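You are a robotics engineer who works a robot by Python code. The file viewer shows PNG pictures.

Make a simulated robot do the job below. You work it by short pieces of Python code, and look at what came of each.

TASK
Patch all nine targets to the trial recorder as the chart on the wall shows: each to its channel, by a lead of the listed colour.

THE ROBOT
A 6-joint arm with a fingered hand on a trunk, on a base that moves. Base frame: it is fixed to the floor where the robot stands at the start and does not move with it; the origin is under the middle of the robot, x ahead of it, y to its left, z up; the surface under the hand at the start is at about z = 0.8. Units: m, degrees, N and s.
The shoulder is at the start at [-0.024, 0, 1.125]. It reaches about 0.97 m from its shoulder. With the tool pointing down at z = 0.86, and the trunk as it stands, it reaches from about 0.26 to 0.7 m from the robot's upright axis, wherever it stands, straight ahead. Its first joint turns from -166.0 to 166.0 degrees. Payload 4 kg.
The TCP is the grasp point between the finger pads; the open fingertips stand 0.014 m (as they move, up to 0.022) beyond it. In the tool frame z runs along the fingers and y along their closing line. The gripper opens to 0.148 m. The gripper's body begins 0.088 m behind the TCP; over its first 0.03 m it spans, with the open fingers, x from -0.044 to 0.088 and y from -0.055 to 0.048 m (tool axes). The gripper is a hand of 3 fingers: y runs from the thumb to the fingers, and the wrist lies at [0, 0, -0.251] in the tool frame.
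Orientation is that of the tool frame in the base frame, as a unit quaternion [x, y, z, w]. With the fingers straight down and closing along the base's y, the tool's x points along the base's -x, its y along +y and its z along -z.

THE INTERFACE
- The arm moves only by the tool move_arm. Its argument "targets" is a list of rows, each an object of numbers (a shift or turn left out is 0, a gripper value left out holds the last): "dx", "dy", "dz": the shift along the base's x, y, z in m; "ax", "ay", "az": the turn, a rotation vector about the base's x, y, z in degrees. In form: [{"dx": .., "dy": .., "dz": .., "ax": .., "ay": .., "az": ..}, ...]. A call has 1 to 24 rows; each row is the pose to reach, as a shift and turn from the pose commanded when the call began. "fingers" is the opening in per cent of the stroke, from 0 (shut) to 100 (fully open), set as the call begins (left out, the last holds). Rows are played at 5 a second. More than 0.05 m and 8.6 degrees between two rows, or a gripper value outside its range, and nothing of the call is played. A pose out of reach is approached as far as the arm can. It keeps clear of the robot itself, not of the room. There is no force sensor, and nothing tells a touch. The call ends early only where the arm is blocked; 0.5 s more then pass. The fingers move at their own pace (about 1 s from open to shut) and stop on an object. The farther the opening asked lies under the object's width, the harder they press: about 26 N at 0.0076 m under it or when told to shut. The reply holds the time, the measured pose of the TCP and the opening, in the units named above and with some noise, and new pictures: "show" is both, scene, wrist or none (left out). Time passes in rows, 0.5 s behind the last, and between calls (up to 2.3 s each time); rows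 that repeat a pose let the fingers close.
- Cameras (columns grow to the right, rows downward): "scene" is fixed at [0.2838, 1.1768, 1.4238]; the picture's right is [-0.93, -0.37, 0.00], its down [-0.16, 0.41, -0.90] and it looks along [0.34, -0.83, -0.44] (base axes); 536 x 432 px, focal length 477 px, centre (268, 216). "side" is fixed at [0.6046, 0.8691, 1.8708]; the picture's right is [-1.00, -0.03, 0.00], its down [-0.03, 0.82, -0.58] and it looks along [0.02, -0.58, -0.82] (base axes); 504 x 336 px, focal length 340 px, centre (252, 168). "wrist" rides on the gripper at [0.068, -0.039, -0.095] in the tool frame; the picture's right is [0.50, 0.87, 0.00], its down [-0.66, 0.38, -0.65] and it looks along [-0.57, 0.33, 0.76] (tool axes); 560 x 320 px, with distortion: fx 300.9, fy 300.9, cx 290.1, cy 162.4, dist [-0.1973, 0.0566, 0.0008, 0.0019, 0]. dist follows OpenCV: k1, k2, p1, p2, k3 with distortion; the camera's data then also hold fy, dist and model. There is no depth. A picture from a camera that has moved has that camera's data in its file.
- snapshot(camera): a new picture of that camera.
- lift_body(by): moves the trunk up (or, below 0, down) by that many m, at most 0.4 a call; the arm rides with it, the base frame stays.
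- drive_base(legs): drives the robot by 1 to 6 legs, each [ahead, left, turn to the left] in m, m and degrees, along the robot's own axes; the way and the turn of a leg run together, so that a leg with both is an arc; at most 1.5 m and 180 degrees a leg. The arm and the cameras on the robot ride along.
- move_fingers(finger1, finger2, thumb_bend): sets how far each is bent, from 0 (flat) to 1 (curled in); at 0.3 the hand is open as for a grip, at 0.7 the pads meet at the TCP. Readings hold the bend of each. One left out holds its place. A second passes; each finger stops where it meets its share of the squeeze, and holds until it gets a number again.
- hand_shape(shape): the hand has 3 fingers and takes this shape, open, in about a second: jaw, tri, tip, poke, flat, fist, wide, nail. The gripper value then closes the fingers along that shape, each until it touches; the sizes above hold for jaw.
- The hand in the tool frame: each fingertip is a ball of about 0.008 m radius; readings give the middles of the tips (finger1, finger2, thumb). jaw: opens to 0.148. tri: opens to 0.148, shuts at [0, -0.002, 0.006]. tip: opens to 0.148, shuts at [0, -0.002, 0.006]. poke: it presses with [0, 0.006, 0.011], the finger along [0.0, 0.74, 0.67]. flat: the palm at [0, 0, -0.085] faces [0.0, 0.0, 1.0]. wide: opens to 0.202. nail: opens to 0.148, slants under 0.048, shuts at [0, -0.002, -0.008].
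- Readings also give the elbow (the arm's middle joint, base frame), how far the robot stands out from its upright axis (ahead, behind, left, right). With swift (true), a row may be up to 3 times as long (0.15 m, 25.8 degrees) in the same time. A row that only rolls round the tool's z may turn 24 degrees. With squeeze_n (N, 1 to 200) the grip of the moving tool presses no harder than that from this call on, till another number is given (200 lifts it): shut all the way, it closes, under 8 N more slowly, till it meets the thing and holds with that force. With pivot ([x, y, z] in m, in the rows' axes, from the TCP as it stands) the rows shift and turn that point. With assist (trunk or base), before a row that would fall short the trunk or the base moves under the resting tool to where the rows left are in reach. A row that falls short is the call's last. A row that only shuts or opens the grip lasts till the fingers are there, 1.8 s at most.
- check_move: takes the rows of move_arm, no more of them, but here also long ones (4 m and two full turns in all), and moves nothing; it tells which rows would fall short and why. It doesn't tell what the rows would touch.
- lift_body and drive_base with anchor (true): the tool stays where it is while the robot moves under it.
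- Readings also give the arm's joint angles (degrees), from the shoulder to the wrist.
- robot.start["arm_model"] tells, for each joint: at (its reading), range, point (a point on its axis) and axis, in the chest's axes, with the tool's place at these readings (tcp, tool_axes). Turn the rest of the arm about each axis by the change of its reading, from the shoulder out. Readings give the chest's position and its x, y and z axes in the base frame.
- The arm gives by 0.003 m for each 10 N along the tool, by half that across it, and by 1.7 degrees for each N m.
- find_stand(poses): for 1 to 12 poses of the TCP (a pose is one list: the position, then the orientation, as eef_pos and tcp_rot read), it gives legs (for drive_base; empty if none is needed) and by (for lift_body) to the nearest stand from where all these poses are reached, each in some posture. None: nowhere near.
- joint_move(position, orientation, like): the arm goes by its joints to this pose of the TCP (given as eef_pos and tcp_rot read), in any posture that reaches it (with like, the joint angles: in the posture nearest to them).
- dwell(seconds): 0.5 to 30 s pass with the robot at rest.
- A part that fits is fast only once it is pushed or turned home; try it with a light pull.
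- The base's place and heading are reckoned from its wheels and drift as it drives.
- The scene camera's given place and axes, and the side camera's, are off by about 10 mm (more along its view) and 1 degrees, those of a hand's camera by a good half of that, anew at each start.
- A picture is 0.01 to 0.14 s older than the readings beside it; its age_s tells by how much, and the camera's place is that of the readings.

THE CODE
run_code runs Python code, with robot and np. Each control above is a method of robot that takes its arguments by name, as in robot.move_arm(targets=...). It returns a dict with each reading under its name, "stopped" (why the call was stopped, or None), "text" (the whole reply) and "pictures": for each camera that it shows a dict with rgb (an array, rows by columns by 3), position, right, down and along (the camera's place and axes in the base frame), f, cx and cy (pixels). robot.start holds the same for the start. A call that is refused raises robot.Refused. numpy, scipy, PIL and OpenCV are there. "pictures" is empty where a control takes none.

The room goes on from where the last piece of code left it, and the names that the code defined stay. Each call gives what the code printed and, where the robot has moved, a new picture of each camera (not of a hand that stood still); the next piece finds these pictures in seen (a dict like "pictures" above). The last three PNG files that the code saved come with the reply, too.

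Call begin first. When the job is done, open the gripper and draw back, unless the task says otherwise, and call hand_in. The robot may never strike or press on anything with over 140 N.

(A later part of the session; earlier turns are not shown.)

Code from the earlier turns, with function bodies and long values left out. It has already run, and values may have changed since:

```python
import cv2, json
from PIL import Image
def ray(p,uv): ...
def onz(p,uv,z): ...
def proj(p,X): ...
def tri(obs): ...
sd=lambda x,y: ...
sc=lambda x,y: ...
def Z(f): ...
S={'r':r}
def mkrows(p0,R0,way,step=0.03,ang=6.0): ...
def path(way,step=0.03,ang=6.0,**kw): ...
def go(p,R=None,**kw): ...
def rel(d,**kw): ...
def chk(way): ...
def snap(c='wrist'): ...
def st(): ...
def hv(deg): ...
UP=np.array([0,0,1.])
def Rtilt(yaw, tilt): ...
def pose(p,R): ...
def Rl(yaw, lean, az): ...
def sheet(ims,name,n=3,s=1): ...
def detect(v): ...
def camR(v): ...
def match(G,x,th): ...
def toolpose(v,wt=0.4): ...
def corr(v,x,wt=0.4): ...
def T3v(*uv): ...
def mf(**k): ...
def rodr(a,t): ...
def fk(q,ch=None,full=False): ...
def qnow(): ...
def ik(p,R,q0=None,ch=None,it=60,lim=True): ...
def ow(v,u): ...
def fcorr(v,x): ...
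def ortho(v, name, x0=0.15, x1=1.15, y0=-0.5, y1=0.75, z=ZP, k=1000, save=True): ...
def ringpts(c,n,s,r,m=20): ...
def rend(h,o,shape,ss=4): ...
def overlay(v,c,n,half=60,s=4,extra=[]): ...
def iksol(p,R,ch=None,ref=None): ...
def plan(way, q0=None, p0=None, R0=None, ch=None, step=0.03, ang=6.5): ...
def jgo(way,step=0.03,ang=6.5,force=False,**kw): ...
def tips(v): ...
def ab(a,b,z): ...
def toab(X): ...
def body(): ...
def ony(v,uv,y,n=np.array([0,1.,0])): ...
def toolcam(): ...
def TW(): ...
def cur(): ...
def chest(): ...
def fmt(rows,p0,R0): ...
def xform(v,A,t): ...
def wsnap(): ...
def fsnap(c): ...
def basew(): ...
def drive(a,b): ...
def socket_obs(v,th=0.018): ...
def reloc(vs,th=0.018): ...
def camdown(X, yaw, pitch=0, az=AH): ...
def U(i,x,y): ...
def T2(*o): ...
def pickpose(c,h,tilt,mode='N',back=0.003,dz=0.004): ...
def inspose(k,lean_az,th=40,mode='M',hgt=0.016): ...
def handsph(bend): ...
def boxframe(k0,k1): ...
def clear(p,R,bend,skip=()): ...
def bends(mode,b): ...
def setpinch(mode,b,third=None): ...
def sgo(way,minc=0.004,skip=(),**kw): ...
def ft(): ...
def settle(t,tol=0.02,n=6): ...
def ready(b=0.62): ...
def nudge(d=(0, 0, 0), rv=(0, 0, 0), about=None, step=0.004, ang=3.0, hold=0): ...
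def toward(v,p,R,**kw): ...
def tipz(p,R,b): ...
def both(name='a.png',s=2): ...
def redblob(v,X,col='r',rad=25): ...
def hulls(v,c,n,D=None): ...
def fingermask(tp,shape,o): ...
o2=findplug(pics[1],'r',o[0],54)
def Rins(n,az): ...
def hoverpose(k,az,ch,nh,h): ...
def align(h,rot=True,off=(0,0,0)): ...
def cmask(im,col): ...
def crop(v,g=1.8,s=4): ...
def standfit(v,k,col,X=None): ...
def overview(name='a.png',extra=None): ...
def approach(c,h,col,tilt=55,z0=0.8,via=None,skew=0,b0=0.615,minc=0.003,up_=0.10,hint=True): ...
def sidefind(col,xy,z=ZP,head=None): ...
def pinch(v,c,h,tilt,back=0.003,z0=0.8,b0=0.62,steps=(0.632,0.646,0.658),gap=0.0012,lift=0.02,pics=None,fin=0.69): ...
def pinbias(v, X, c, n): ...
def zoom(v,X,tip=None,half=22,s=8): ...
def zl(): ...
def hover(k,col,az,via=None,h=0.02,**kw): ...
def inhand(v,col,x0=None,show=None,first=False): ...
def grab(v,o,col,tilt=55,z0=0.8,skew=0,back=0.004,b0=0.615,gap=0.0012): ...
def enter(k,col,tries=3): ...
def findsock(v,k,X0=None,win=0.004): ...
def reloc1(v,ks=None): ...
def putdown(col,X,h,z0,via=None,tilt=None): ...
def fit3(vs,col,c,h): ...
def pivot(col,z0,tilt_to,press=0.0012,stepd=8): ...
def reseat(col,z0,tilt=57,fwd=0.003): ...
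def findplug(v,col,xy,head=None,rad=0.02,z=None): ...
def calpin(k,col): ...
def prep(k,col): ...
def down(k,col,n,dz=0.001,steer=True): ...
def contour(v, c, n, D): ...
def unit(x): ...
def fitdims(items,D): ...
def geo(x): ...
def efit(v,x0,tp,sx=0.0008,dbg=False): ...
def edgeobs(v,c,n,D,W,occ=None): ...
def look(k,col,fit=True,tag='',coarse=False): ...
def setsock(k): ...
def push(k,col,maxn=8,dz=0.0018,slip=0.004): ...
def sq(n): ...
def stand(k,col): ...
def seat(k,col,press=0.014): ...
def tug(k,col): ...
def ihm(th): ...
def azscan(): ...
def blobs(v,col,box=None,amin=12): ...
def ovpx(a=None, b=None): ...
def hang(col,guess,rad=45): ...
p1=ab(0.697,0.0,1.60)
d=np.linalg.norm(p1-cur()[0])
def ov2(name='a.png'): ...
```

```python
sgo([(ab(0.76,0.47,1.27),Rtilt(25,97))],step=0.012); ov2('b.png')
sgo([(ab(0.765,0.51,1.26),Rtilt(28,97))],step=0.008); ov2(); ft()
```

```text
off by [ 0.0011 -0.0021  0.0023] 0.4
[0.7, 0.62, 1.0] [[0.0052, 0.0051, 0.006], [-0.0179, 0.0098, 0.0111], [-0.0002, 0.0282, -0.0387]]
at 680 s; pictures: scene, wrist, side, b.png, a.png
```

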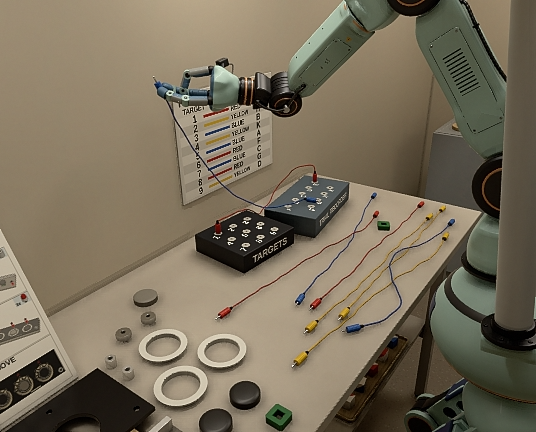

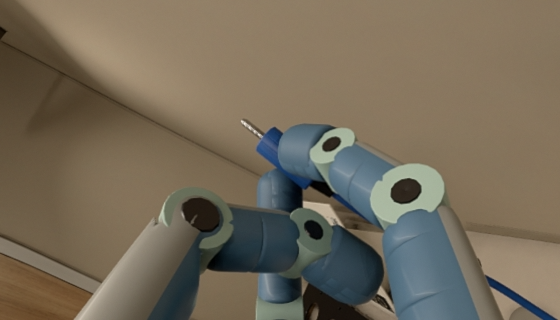

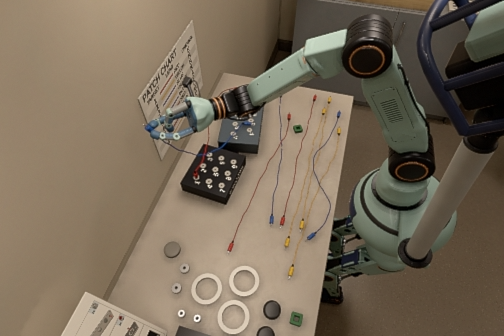

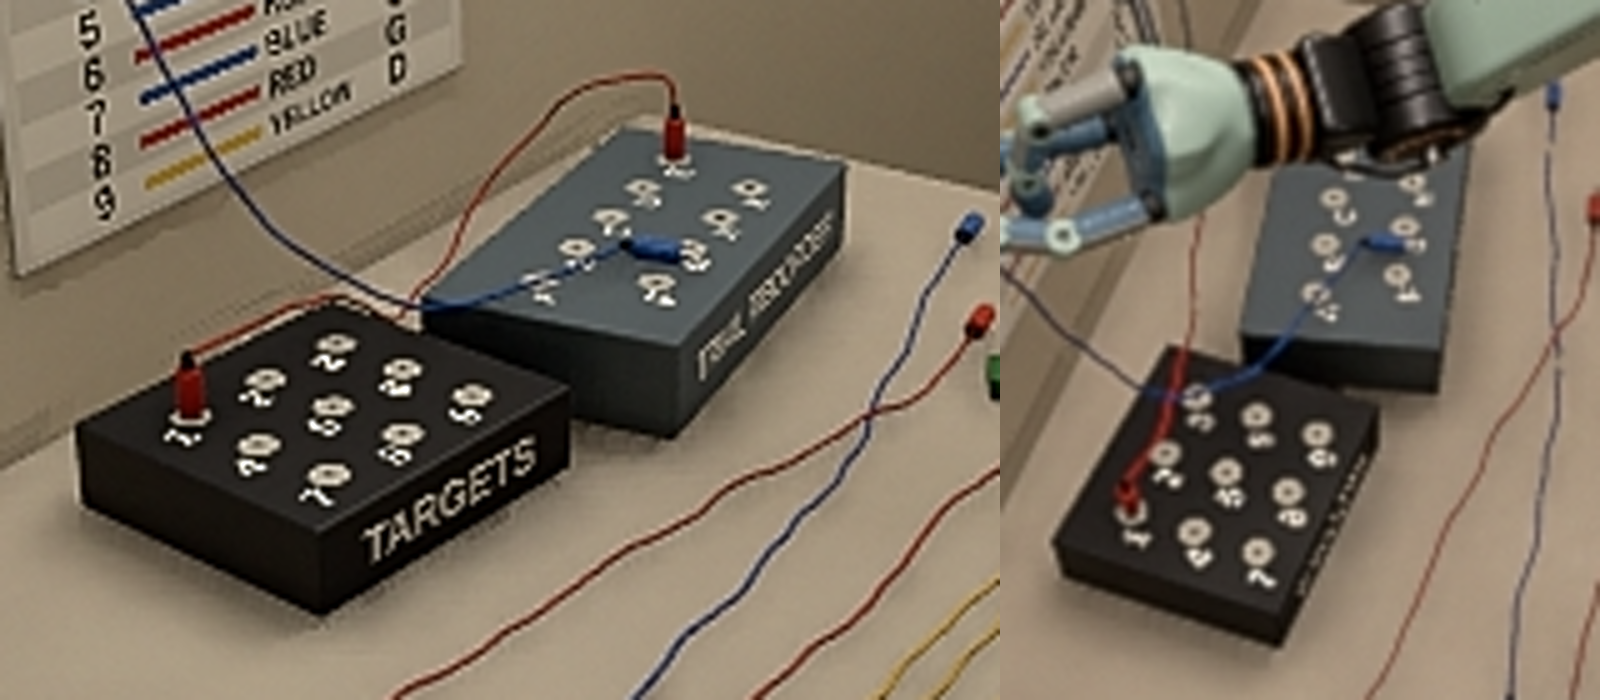

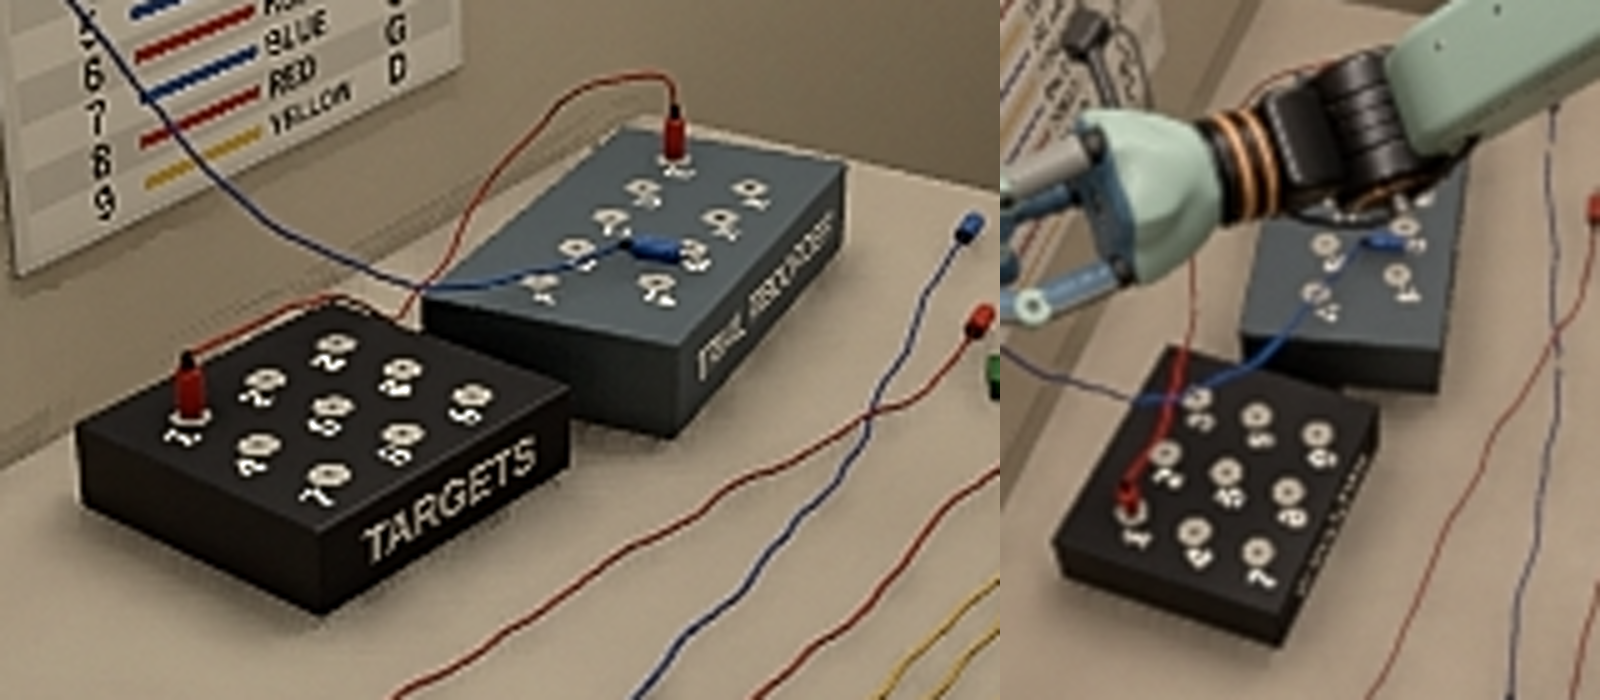

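```python
sgo([(ab(0.71,0.62,1.13),Rtilt(45,90))],step=0.012); ov2('b.png')
sgo([(ab(0.70,0.665,1.12),Rtilt(50,90))],step=0.008); ov2(); ft(); st()
```

```text
[0.7, 0.62, 1.0] [[0.0052, 0.0051, 0.006], [-0.0179, 0.0098, 0.0111], [-0.0002, 0.0282, -0.0387]]
pos [0.844, 0.47, 1.1196] q [-13.5, 33.2, 0.0, 105.0, 122.8, 68.0, 27.3] w 0.0356 [0.7, 0.62, 1.0] [[0.0052, 0.0051, 0.006], [-0.0179, 0.0098, 0.0111], [-0.0002, 0.0282, -0.0387]] base [0.2096, 0.2817, -14.6] t 685.1
at 685 s; pictures: scene, wrist, side, b.png, a.png
```

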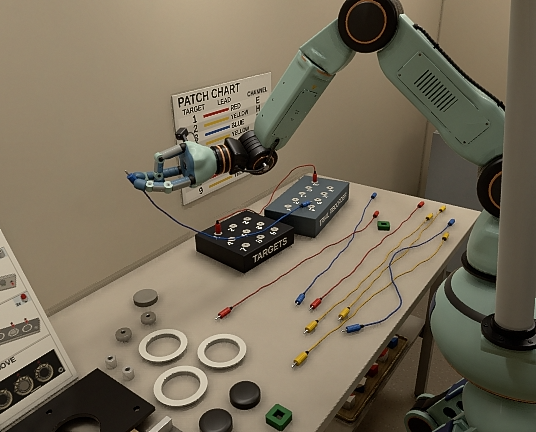

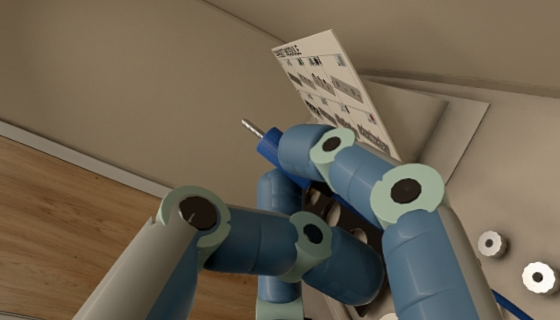

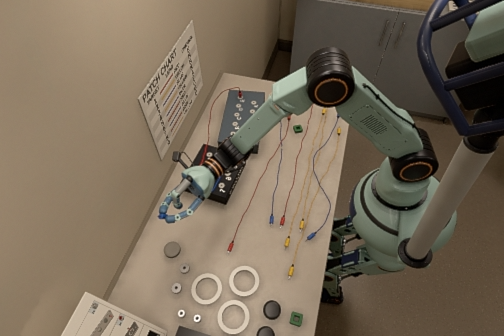

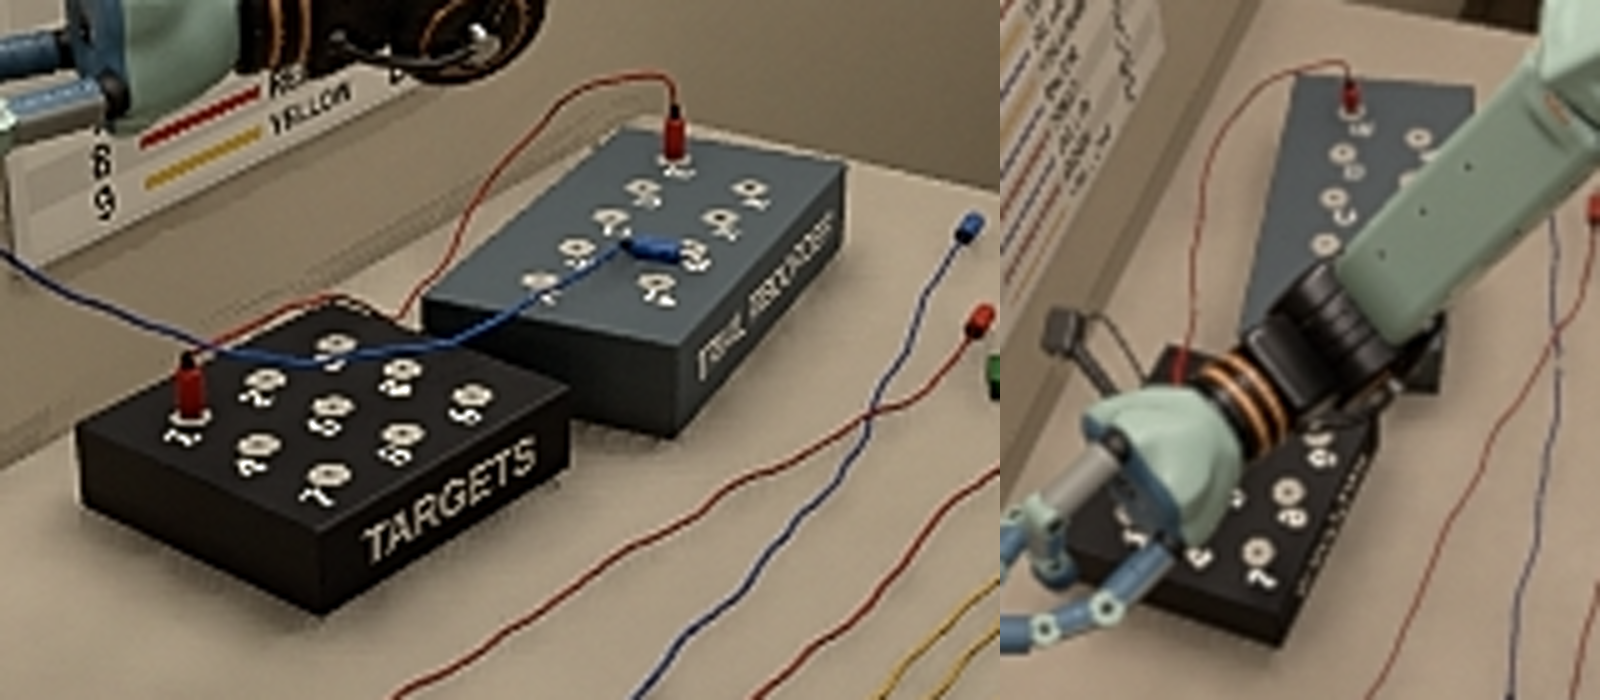

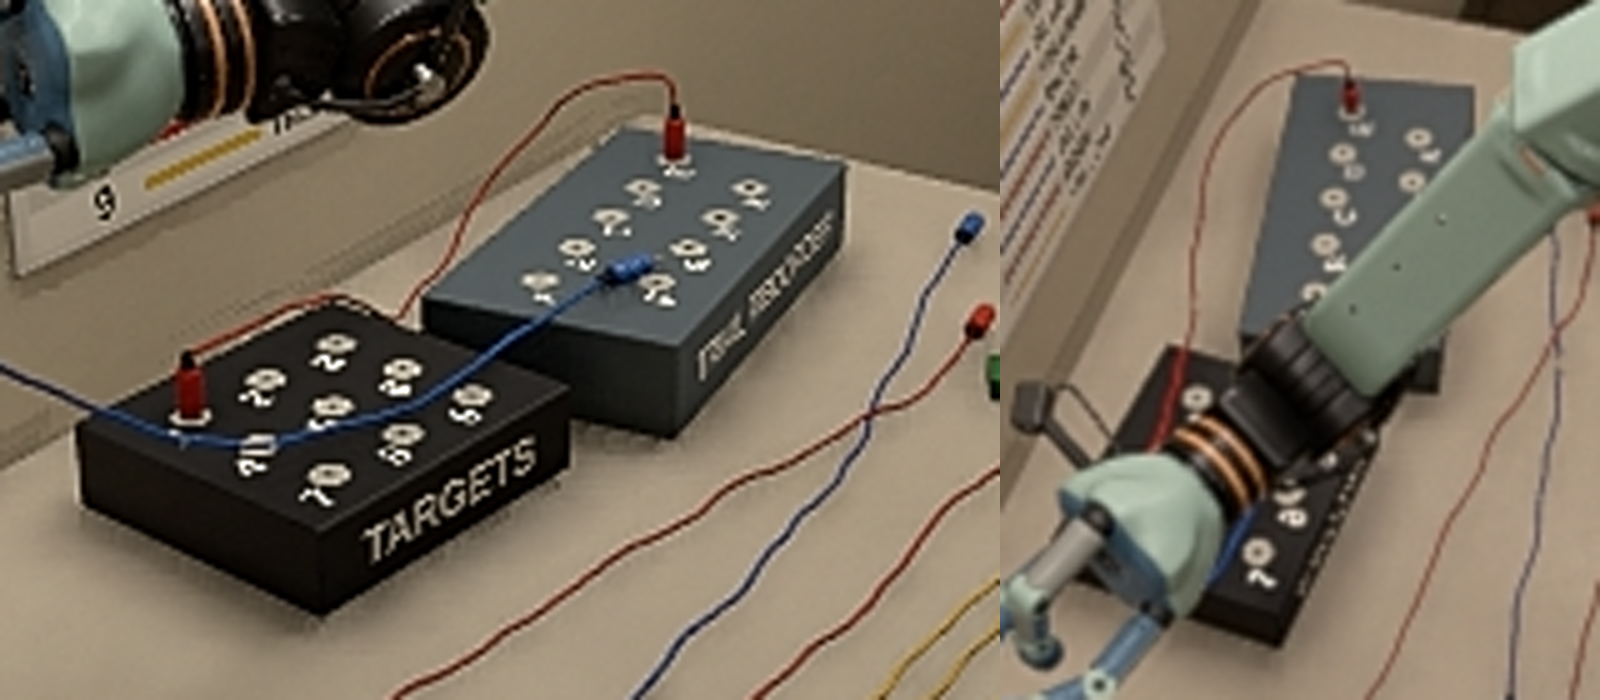

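```python
sgo([(ab(0.68,0.62,1.02),Rtilt(65,60)),(ab(0.675,0.60,0.93),Rtilt(72,35))],step=0.012); v=wsnap()
best=None
for th in (50,58,66,74):
    S['th0']=th; ih=inhand(v,'b',first=True); ih=efit(v,ih[2],S['r']['fingertips'],dbg=True); print(th,(ih[0]*1000).round(1),(ih[2][3:]*2).round(1),S['efit'])
    if best is None or S['efit']['n']>best[0]: best=(S['efit']['n'],ih,S['dbg'])
S['ih']=best[1]; S['ps0']=S['ih'][2][4]*2; Image.fromarray(best[2]).save('b.png'); ov2()
```

```text
50 [-5.   7.3 17.7] [62.6 -4. ] {'sd': np.float64(0.0017088705756189261), 'n': 23, 'tot': 25}
58 [-5.2  7.4 17.9] [62.7 -3.9] {'sd': np.float64(0.0017342932719166802), 'n': 22, 'tot': 25}
66 [-5.2  7.4 17.8] [62.7 -3.9] {'sd': np.float64(0.0017280455124724244), 'n': 22, 'tot': 25}
74 [-5.1  7.3 17.7] [62.6 -4. ] {'sd': np.float64(0.0017154668781808168), 'n': 23, 'tot': 25}
at 690 s; pictures: scene, wrist, side, b.png, a.png
```

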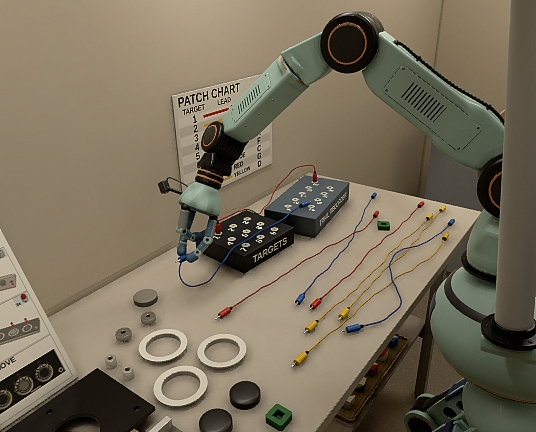

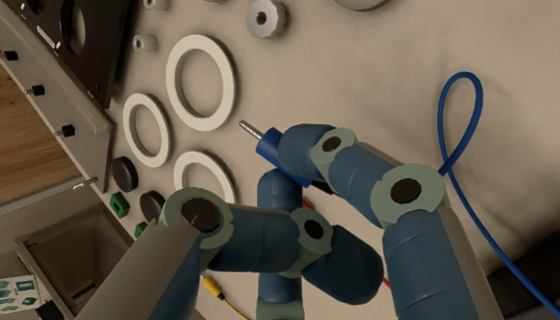

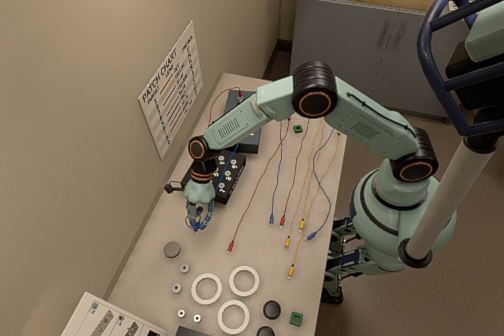

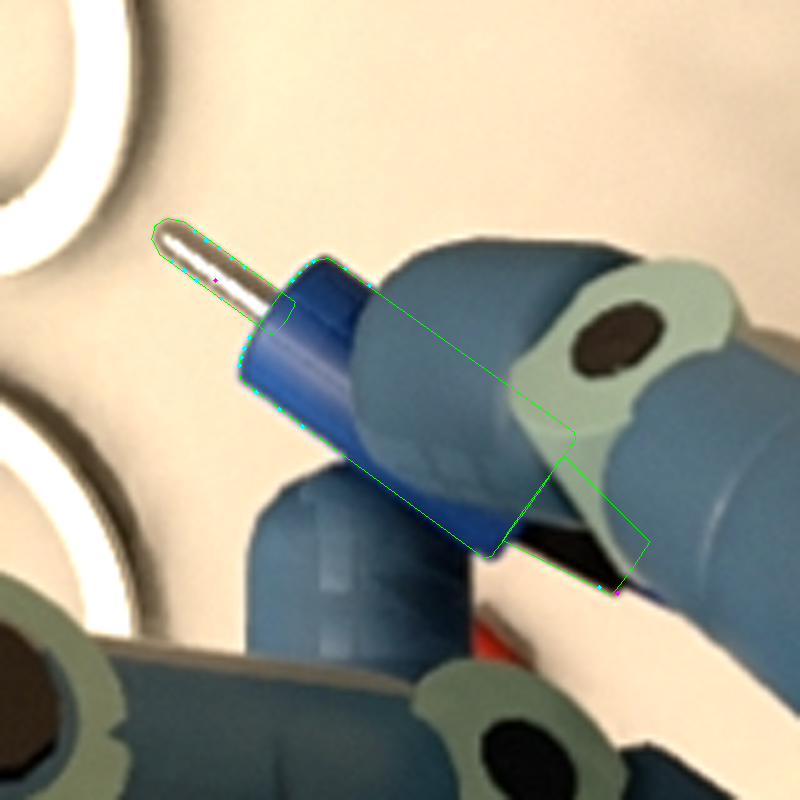

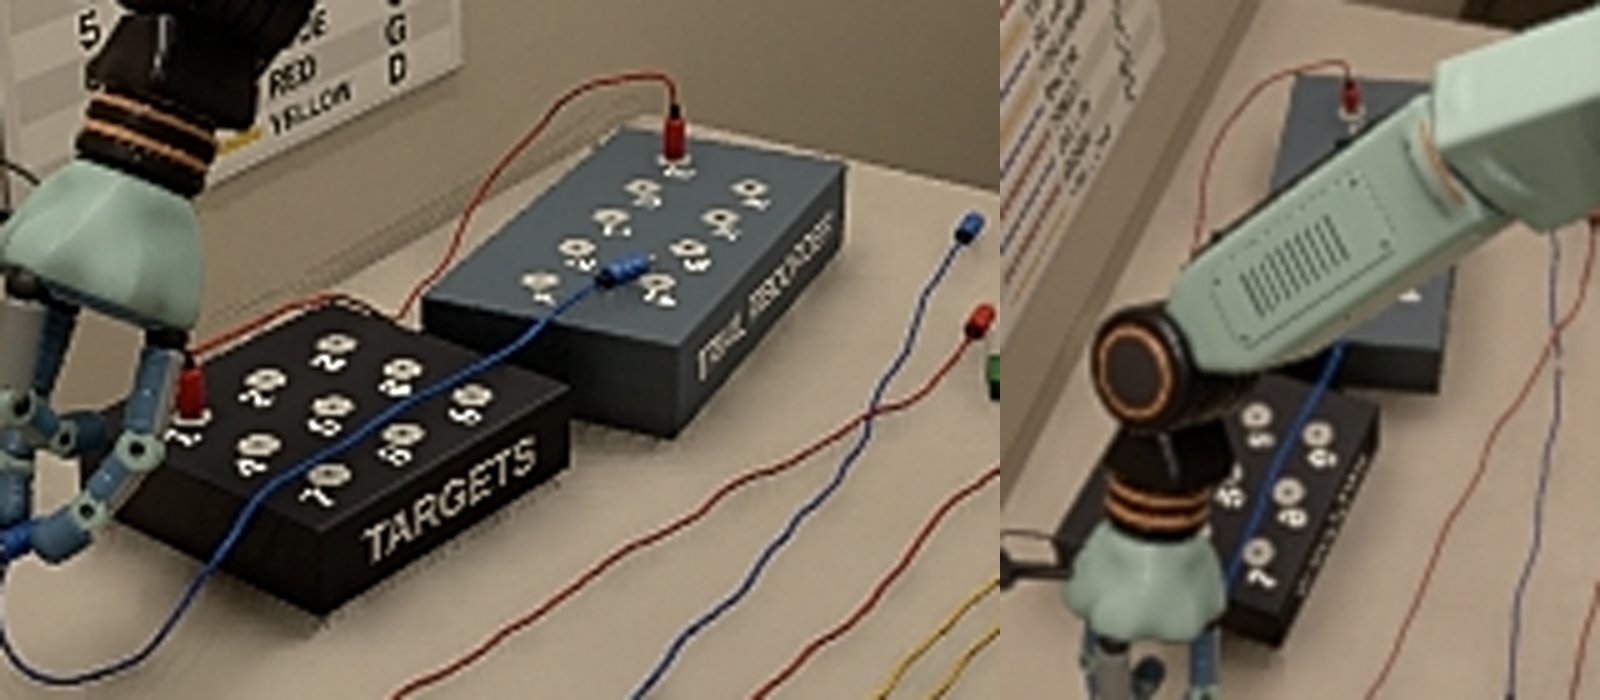

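```python
S['th0']=63
v,o=putdown('b',ab(0.67,0.625,0.8),75,0.8); ov2()
if o: Image.fromarray(overlay(v,o[0],hv(o[1]),half=130,s=3,extra=tips(v))).save('b.png')
```

```text
axis [ 0.2073  0.9773 -0.0432] centre [0.8001 0.4375 0.816 ]
[0.61, 0.61, 1.0] [[0.0203, 0.0121, 0.0063], [-0.0208, 0.012, 0.0065], [0.0001, 0.0288, -0.0381]]
(array([0.7995, 0.442 , 0.806 ]), np.float64(-31.014329940221387))
at 697 s; pictures: scene, wrist, side, a.png, b.png
```

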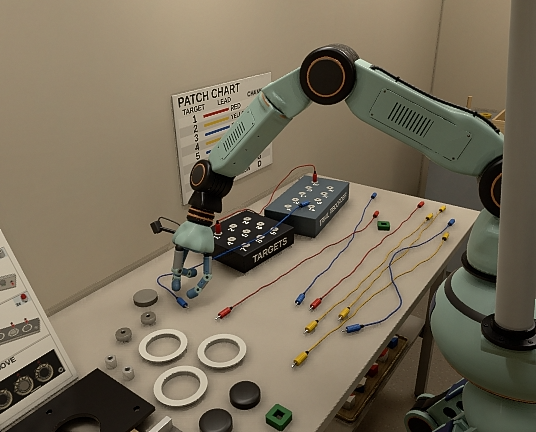

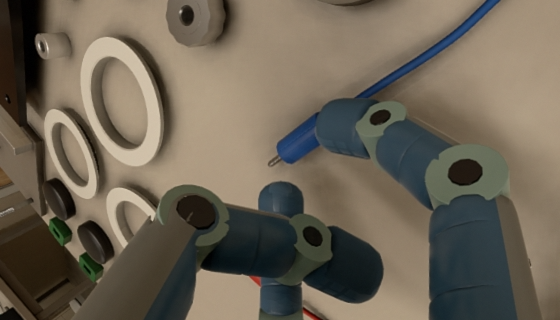

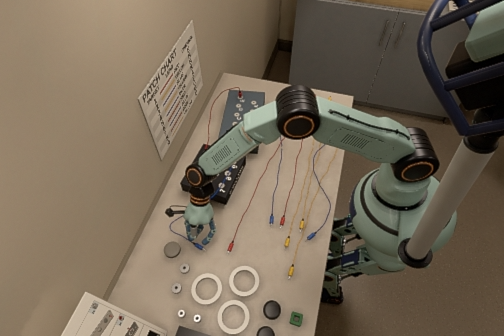

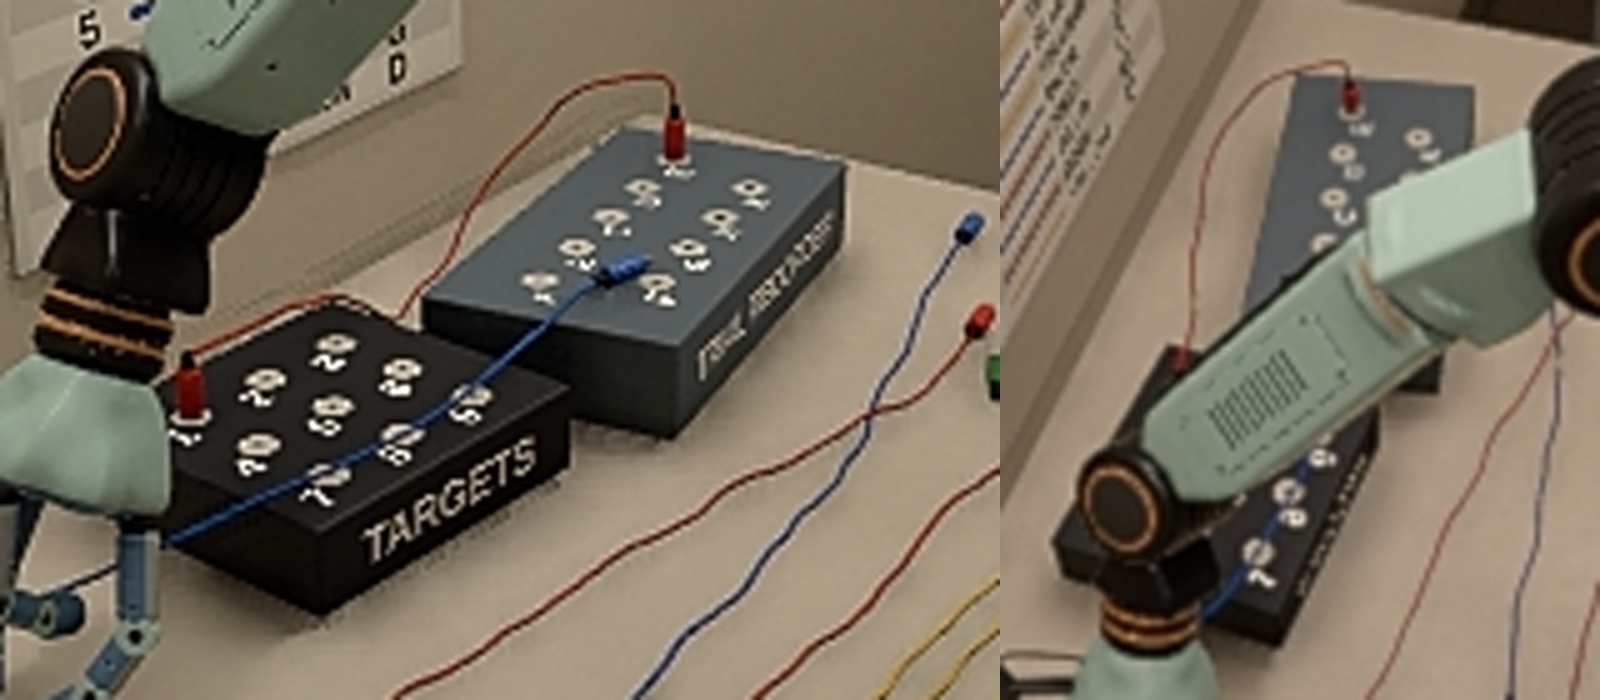

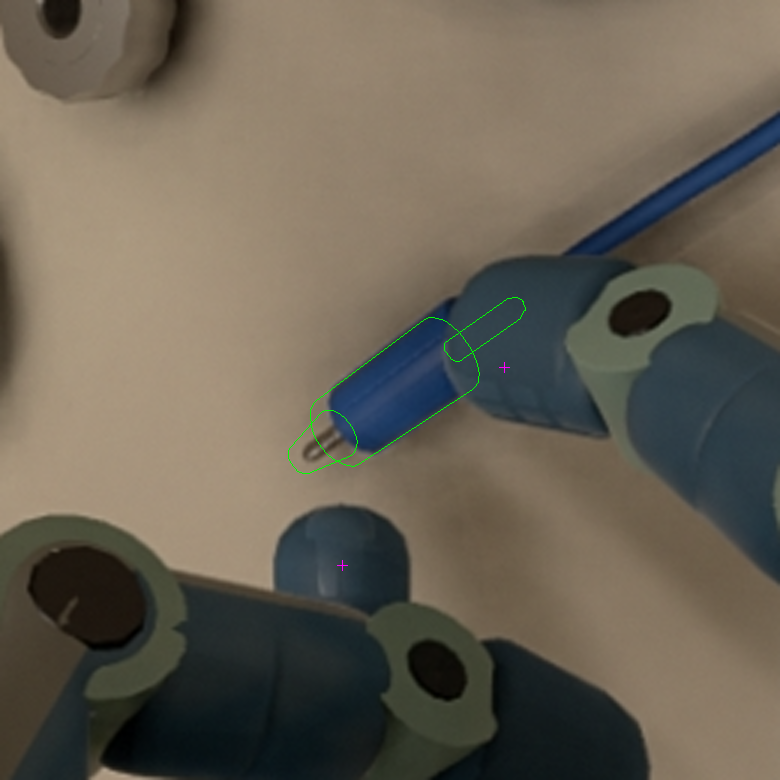

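```python
nudge([0,0,0.06],step=0.02); sgo([(ab(0.62,0.55,1.02),Rtilt(50,25))],step=0.04,ang=8)
o=sidefind('b',ab(0.66,0.135,0)[:2],z=0.87,head=-115); print(o,toab(o[0]))
o2=findplug(fsnap('scene'),'b',ab(0.66,0.135,0)[:2],-115,z=0.87); print(o2)
for sk in (0,15,25):
    p,R=pickpose(o[0],o[1]+sk,55); print(sk,iksol(p,R),clear(p,R,[.615,.615,1]))
ov2()
```

```text
no plug found
Traceback (most recent call last):
  File "code122", line 2, in <module>
    o=sidefind('b',ab(0.66,0.135,0)[:2],z=0.87,head=-115); print(o,toab(o[0]))
                                                                        ~^^^
TypeError: 'NoneType' object is not subscriptable
at 699 s; pictures: scene, wrist, side
```

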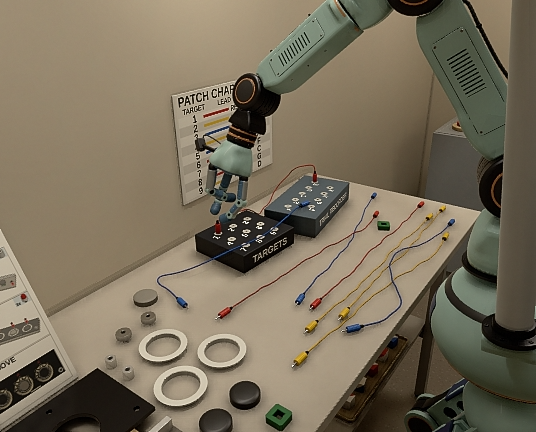

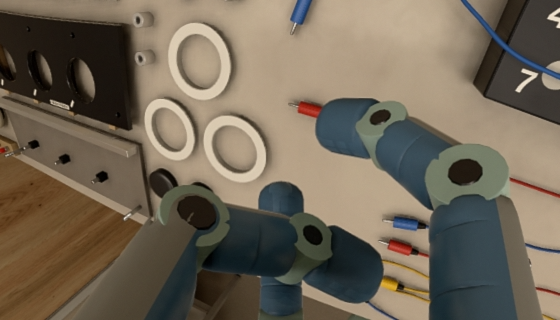

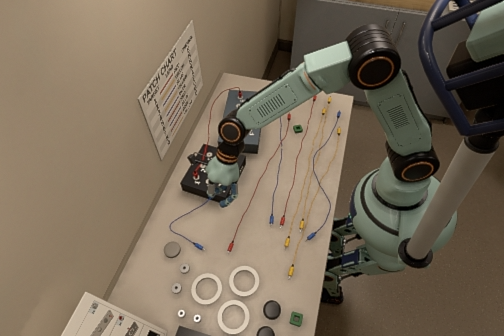

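```python
o=findplug(fsnap('scene'),'b',ab(0.66,0.135,0)[:2],-115,z=0.87); print(o, toab(o[0]))
for sk in (0,15,25):
    p,R=pickpose(o[0],o[1]+sk,55); print(sk,iksol(p,R),clear(p,R,[.615,.615,1]))
print(qnow())
```

```text
(array([ 0.6658, -0.0211,  0.87  ]), np.float64(-110.65299426212181)) [0.6502 0.1451 0.87  ]
0 (array([ -3.0459,  50.8307,  86.3436, -62.0373,  67.0035, -38.0852]), True) {'rbox': -0.0026}
15 (array([ -3.202 ,  45.7185,  99.4835, -77.3092,  57.0911, -32.7583]), True) {'rbox': -0.0026}
25 (array([ -2.3964,  42.9163, 107.2678, -90.2086,  51.9862, -27.3966]), True) {'rbox': -0.0026}
[-16.5  19.  104.4  29.   35.7 109.8]
at 699 s; pictures: none, as the robot has not moved
```

```python
ZR=0.8635
v,o=approach(o[0],o[1],'b',z0=ZR,via=[(ab(0.64,0.36,1.06),Rtilt(-20,35))],skew=8); ov2()
```

```text
pos [0.668, -0.0168, 0.8956] q [-3.2, 46.4, 0.0, 94.1, -68.9, 62.0, -36.9] w 0.037 [0.61, 0.61, 1.0] [[0.0203, 0.0121, 0.0063], [-0.0208, 0.012, 0.0065], [0.0001, 0.0288, -0.0381]] base [0.2096, 0.2817, -14.6] t 714.4
plug (array([ 0.6651, -0.0256,  0.8695]), np.float64(-117.31535221080624)) {'rbox': -0.0021}
at 714 s; pictures: scene, wrist, side, b.png, a.png
```

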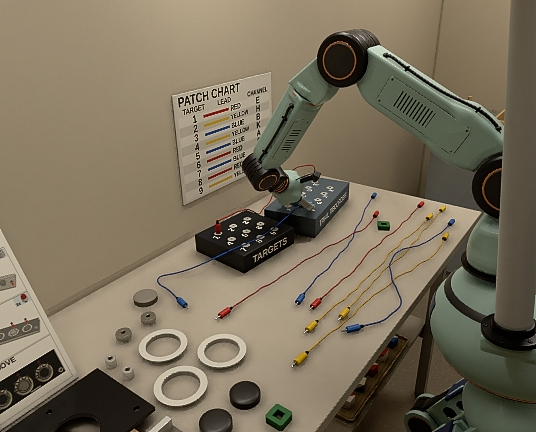

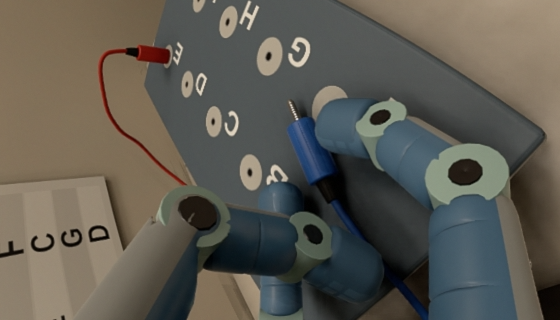

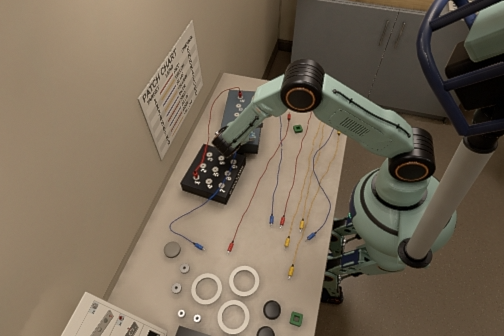

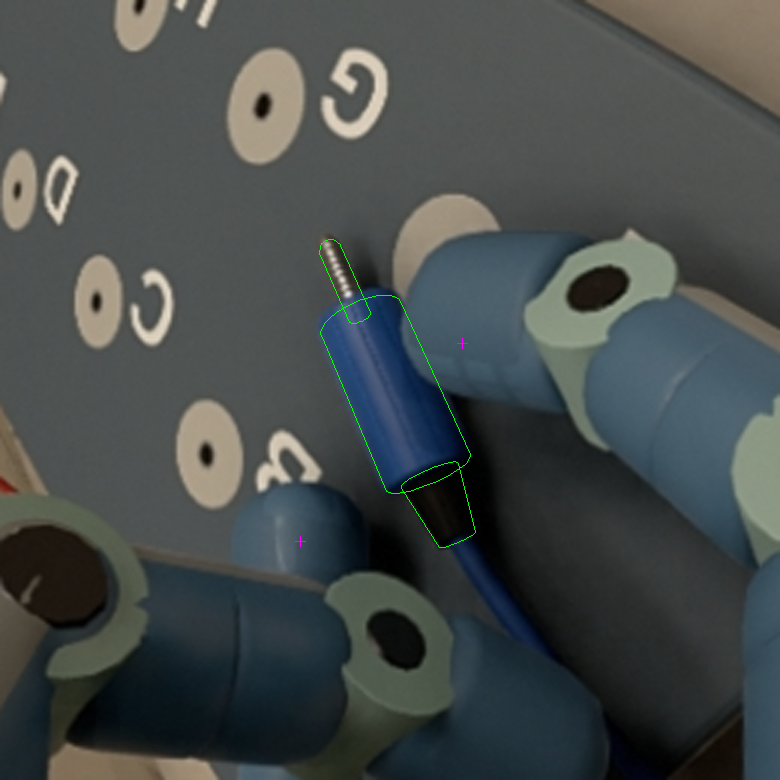

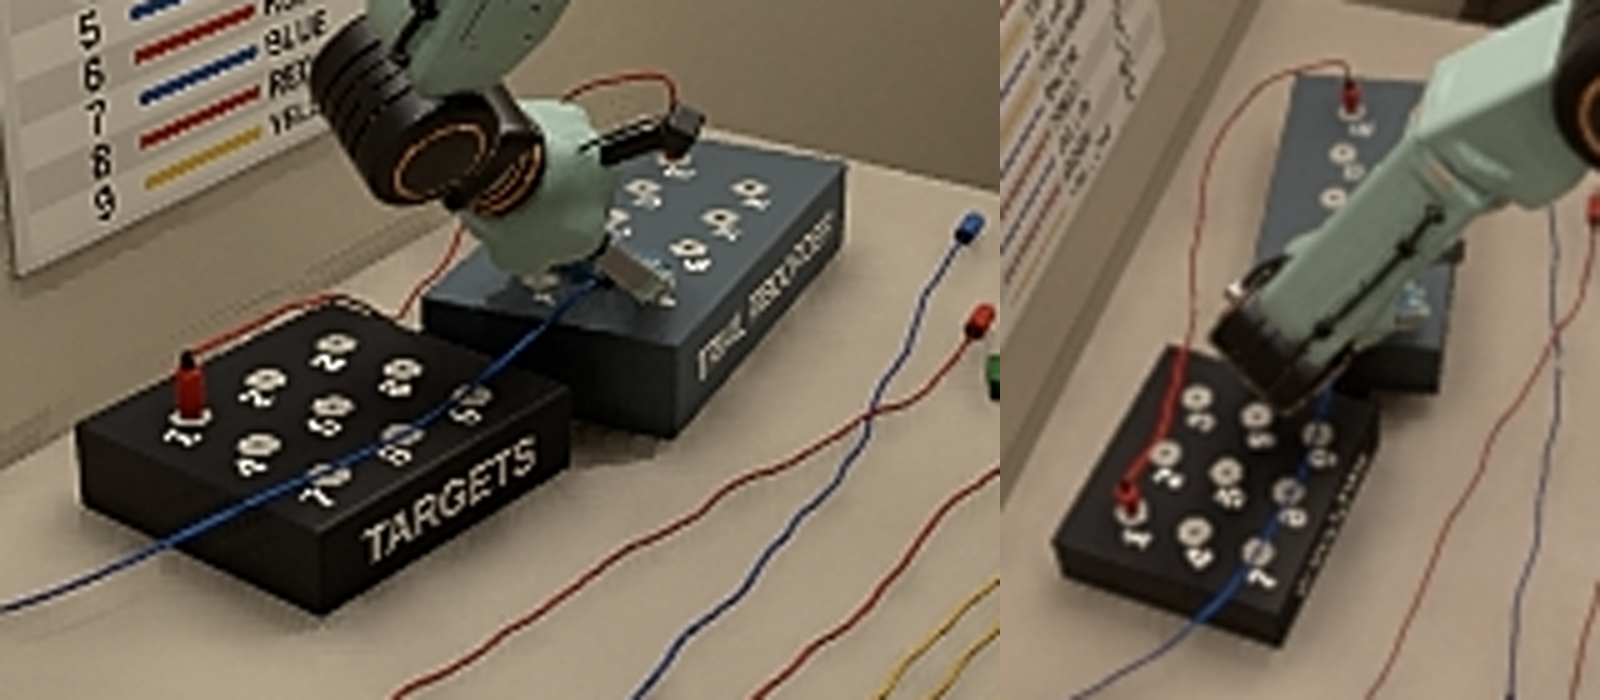

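```python
ok=grab(v,o,'b',tilt=55,z0=ZR,skew=4,back=0.003,gap=0.0015); print(ok); st()
v=wsnap(); S['ih']=efit(v,S['ih'][2],S['r']['fingertips'],dbg=True); print(S['ih'][0],S['ih'][2][3:]*2,S['efit']); Image.fromarray(S['dbg']).save('b.png')
for az in (120,135,150,195,210,225):
    p,R=hoverpose('B',az,*S['ih'][:2],0); print(az,iksol(p,R),clear(*hoverpose('B',az,*S['ih'][:2],-0.009),S['r']['bend']))
```

```text
[[ 20.3  12.1   6.3 -20.8  12.    6.5]
 [ 18.3   9.6   5.8 -18.    9.7   6.3]
 [ 16.8   8.8   6.  -17.1   9.3   5.5]
 [ 13.9   8.1   6.2 -14.5   8.6   6.3]
 [ 12.2   5.8   6.5 -13.1   6.7   7.6]
 [ 12.2   5.8   6.5 -13.1   6.7   7.6]]
in hand [-0.0008  0.0067  0.0131] [36.   1.1] tips along -0.0047 off axis 0.0039 sep 0.0253
True
pos [0.6675, -0.0225, 0.9045] q [-2.4, 49.6, 0.0, 84.6, -59.7, 69.7, -39.9] w 0.0371 [0.67, 0.65, 1.0] [[0.0122, 0.0058, 0.0065], [-0.0131, 0.0067, 0.0076], [0.0001, 0.0288, -0.0381]] base [0.2096, 0.2817, -14.6] t 724.2
[0.     0.0064 0.0124] [38.0594  0.8327] {'sd': np.float64(0.0007681702957366925), 'n': 38, 'tot': 39}
120 (array([ 10.2895,  34.9218, 107.7259, -97.1574,  19.7758, 126.0065]), True) {'rbox': 0.0157}
135 (array([  15.0439,   33.434 ,  111.639 , -139.739 ,   12.1861,  152.475 ]), True) {'rbox': 0.0157}
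150 (array([  20.3999,   33.3255,  112.4205,  154.8294,   12.146 , -158.9019]), True) {'rbox': 0.0157}
195 (array([  32.6388,   40.7433,   96.7326,   71.0693,   39.3702, -121.7144]), True) {'rbox': 0.0157}
210 (array([  34.1467,   45.3785,   86.5318,   58.7504,   50.7025, -122.3198]), True) {'rbox': 0.0157}
225 (array([  34.4177,   50.9792,   74.2316,   49.2161,   62.6833, -124.5625]), True) {'rbox': 0.0157}
at 724 s; pictures: scene, wrist, side, a.png, b.png
```

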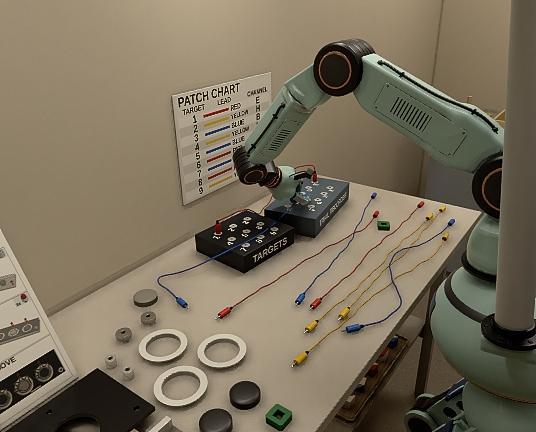

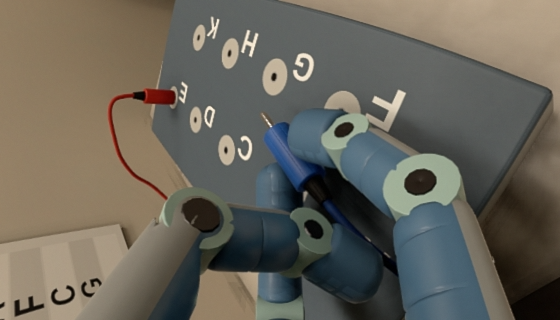

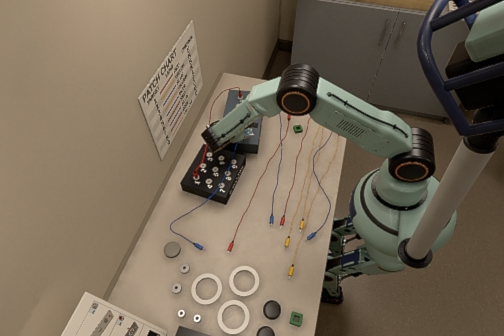

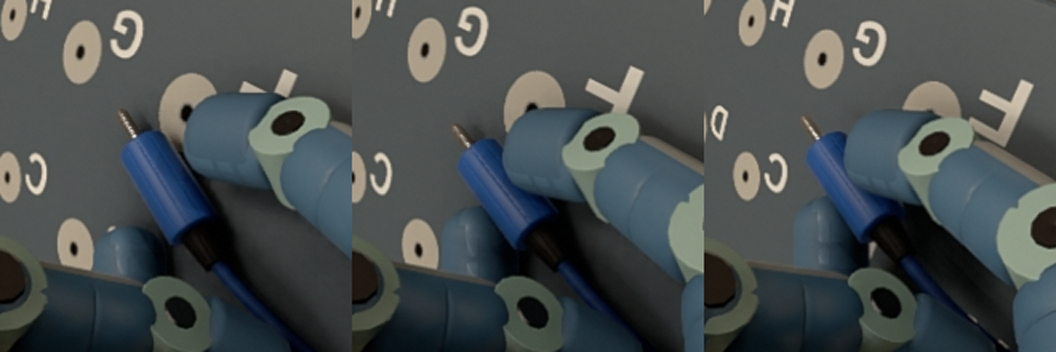

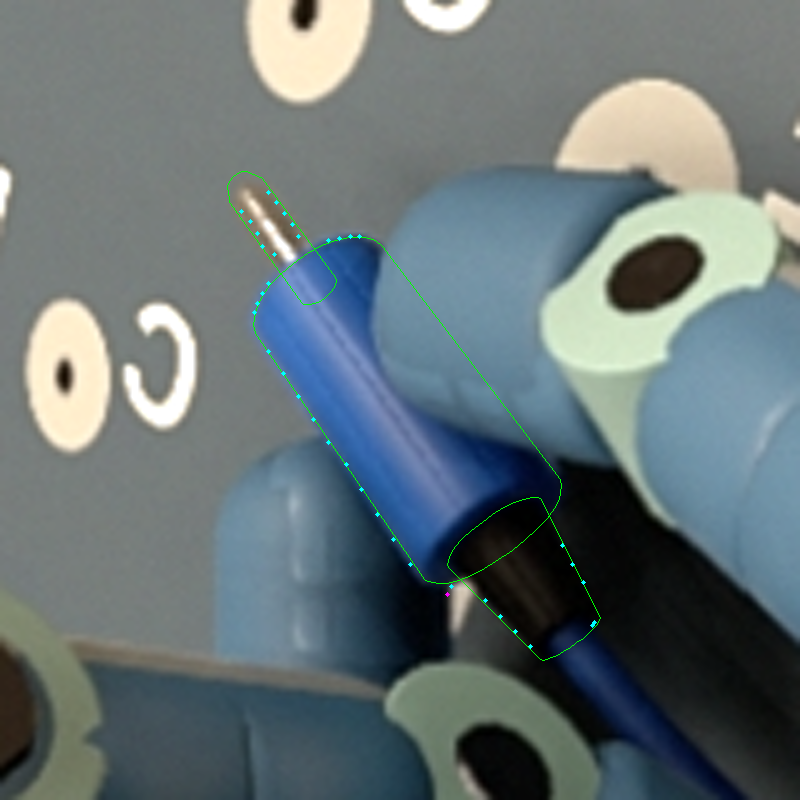

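```python
def ov3(name='a.png'):
    a=fsnap('scene')['rgb'][160:330,130:400]; b=fsnap('side')['rgb'][80:270,150:320]
    a=cv2.resize(a,None,fx=4,fy=4,interpolation=cv2.INTER_CUBIC); b=cv2.resize(b,(608,680),interpolation=cv2.INTER_CUBIC)
    Image.fromarray(np.hstack([a,b])).save(name)
R0=cur()[1]
sgo([(ab(0.645,0.13,0.96),R0),(ab(0.63,0.05,0.96),R0)],step=0.01); ov3(); ft()
```

```text
[0.67, 0.65, 1.0] [[0.0122, 0.0058, 0.0065], [-0.0131, 0.0067, 0.0076], [0.0001, 0.0288, -0.0381]]
at 728 s; pictures: scene, wrist, side, a.png
```

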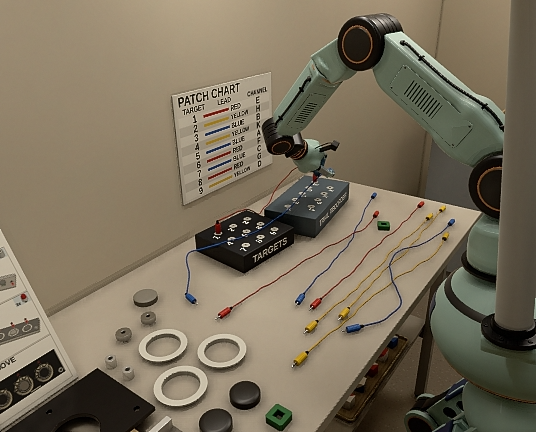

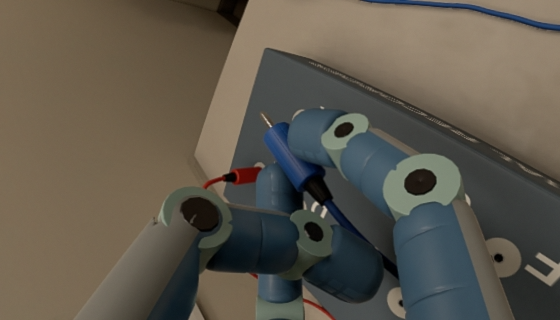

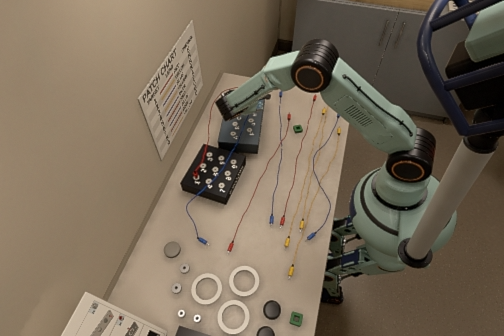

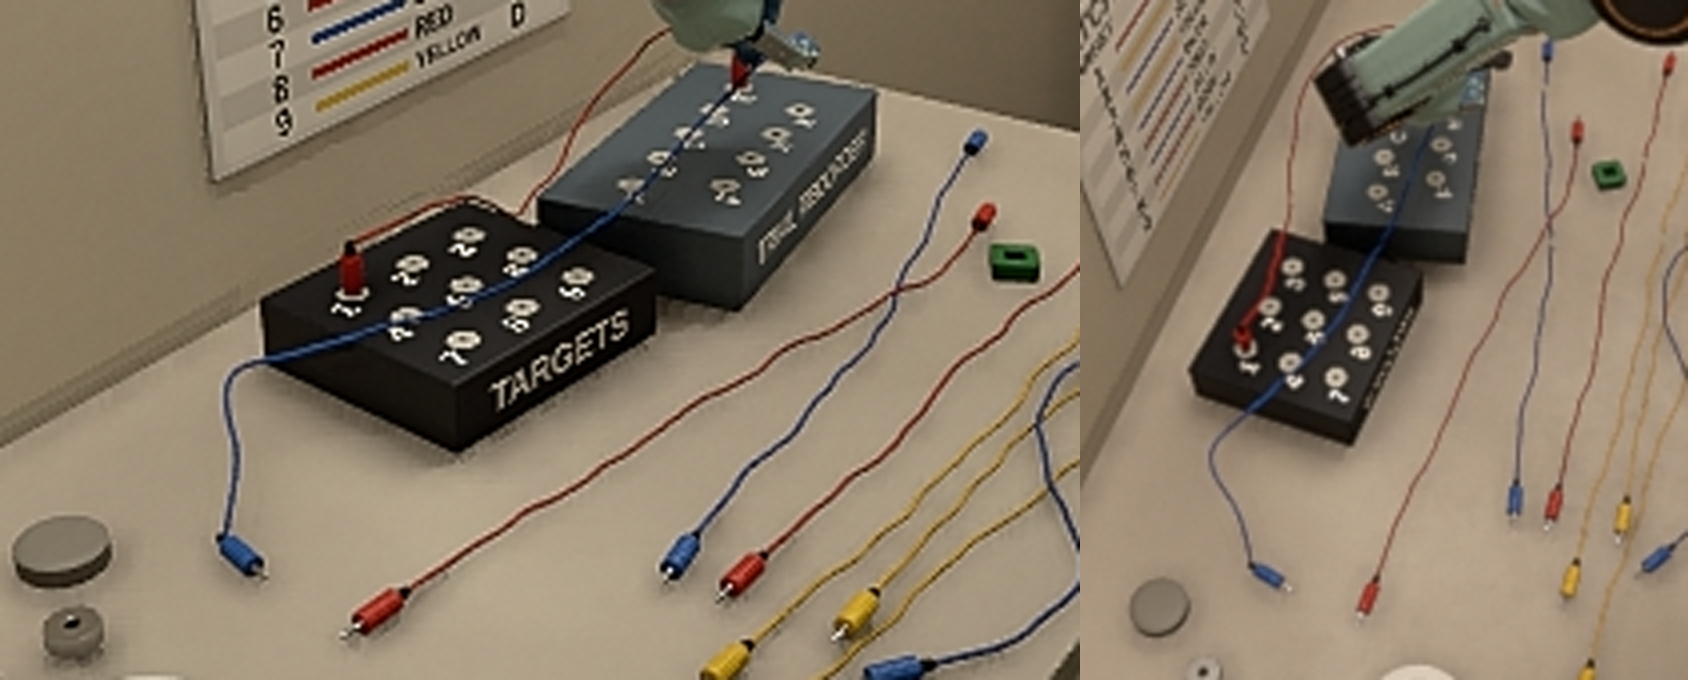

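```python
def start(k,col,az,via=None,h=0.02,**kw):
    S['X0']=None; S['dd']=0.0002
    p,R=hoverpose(k,az,*S['ih'][:2],h); print('insert clearance',clear(*hoverpose(k,az,*S['ih'][:2],-0.009),S['r']['bend']))
    sgo((via or [])+[(p+UP*0.05,R),(p,R)],step=0.02,**kw); st()
    v=wsnap(); reloc1(v); setsock(k); S['ps0']=S['ih'][2][4]*2
    look(k,col,coarse=True,tag='hover'); sheet([S['dbg'],cv2.resize(zl(),(800,800))],'b.png',2,0.8)
start('B','b',112); ov3()
```

```text
insert clearance {'rbox': 0.0157}
off by [-0.0009 -0.003   0.001 ] 0.2
pos [0.7012, -0.0519, 0.9173] q [8.5, 33.8, 0.0, 104.8, -79.6, 25.3, 115.8] w 0.0375 [0.67, 0.65, 1.0] [[0.0122, 0.0058, 0.0065], [-0.0131, 0.0067, 0.0076], [0.0001, 0.0288, -0.0381]] base [0.2096, 0.2817, -14.6] t 736.3
reloc 5 [0.8 3.8 0. ]
hover far 1.8 side -1.0 h 20.0 | tilt [-1.3 -3.9] ih [ 0.4  6.4 12.1] [35.2 -1.9] 41 / 42 disc 72
at 738 s; pictures: scene, wrist, side, b.png, a.png
```

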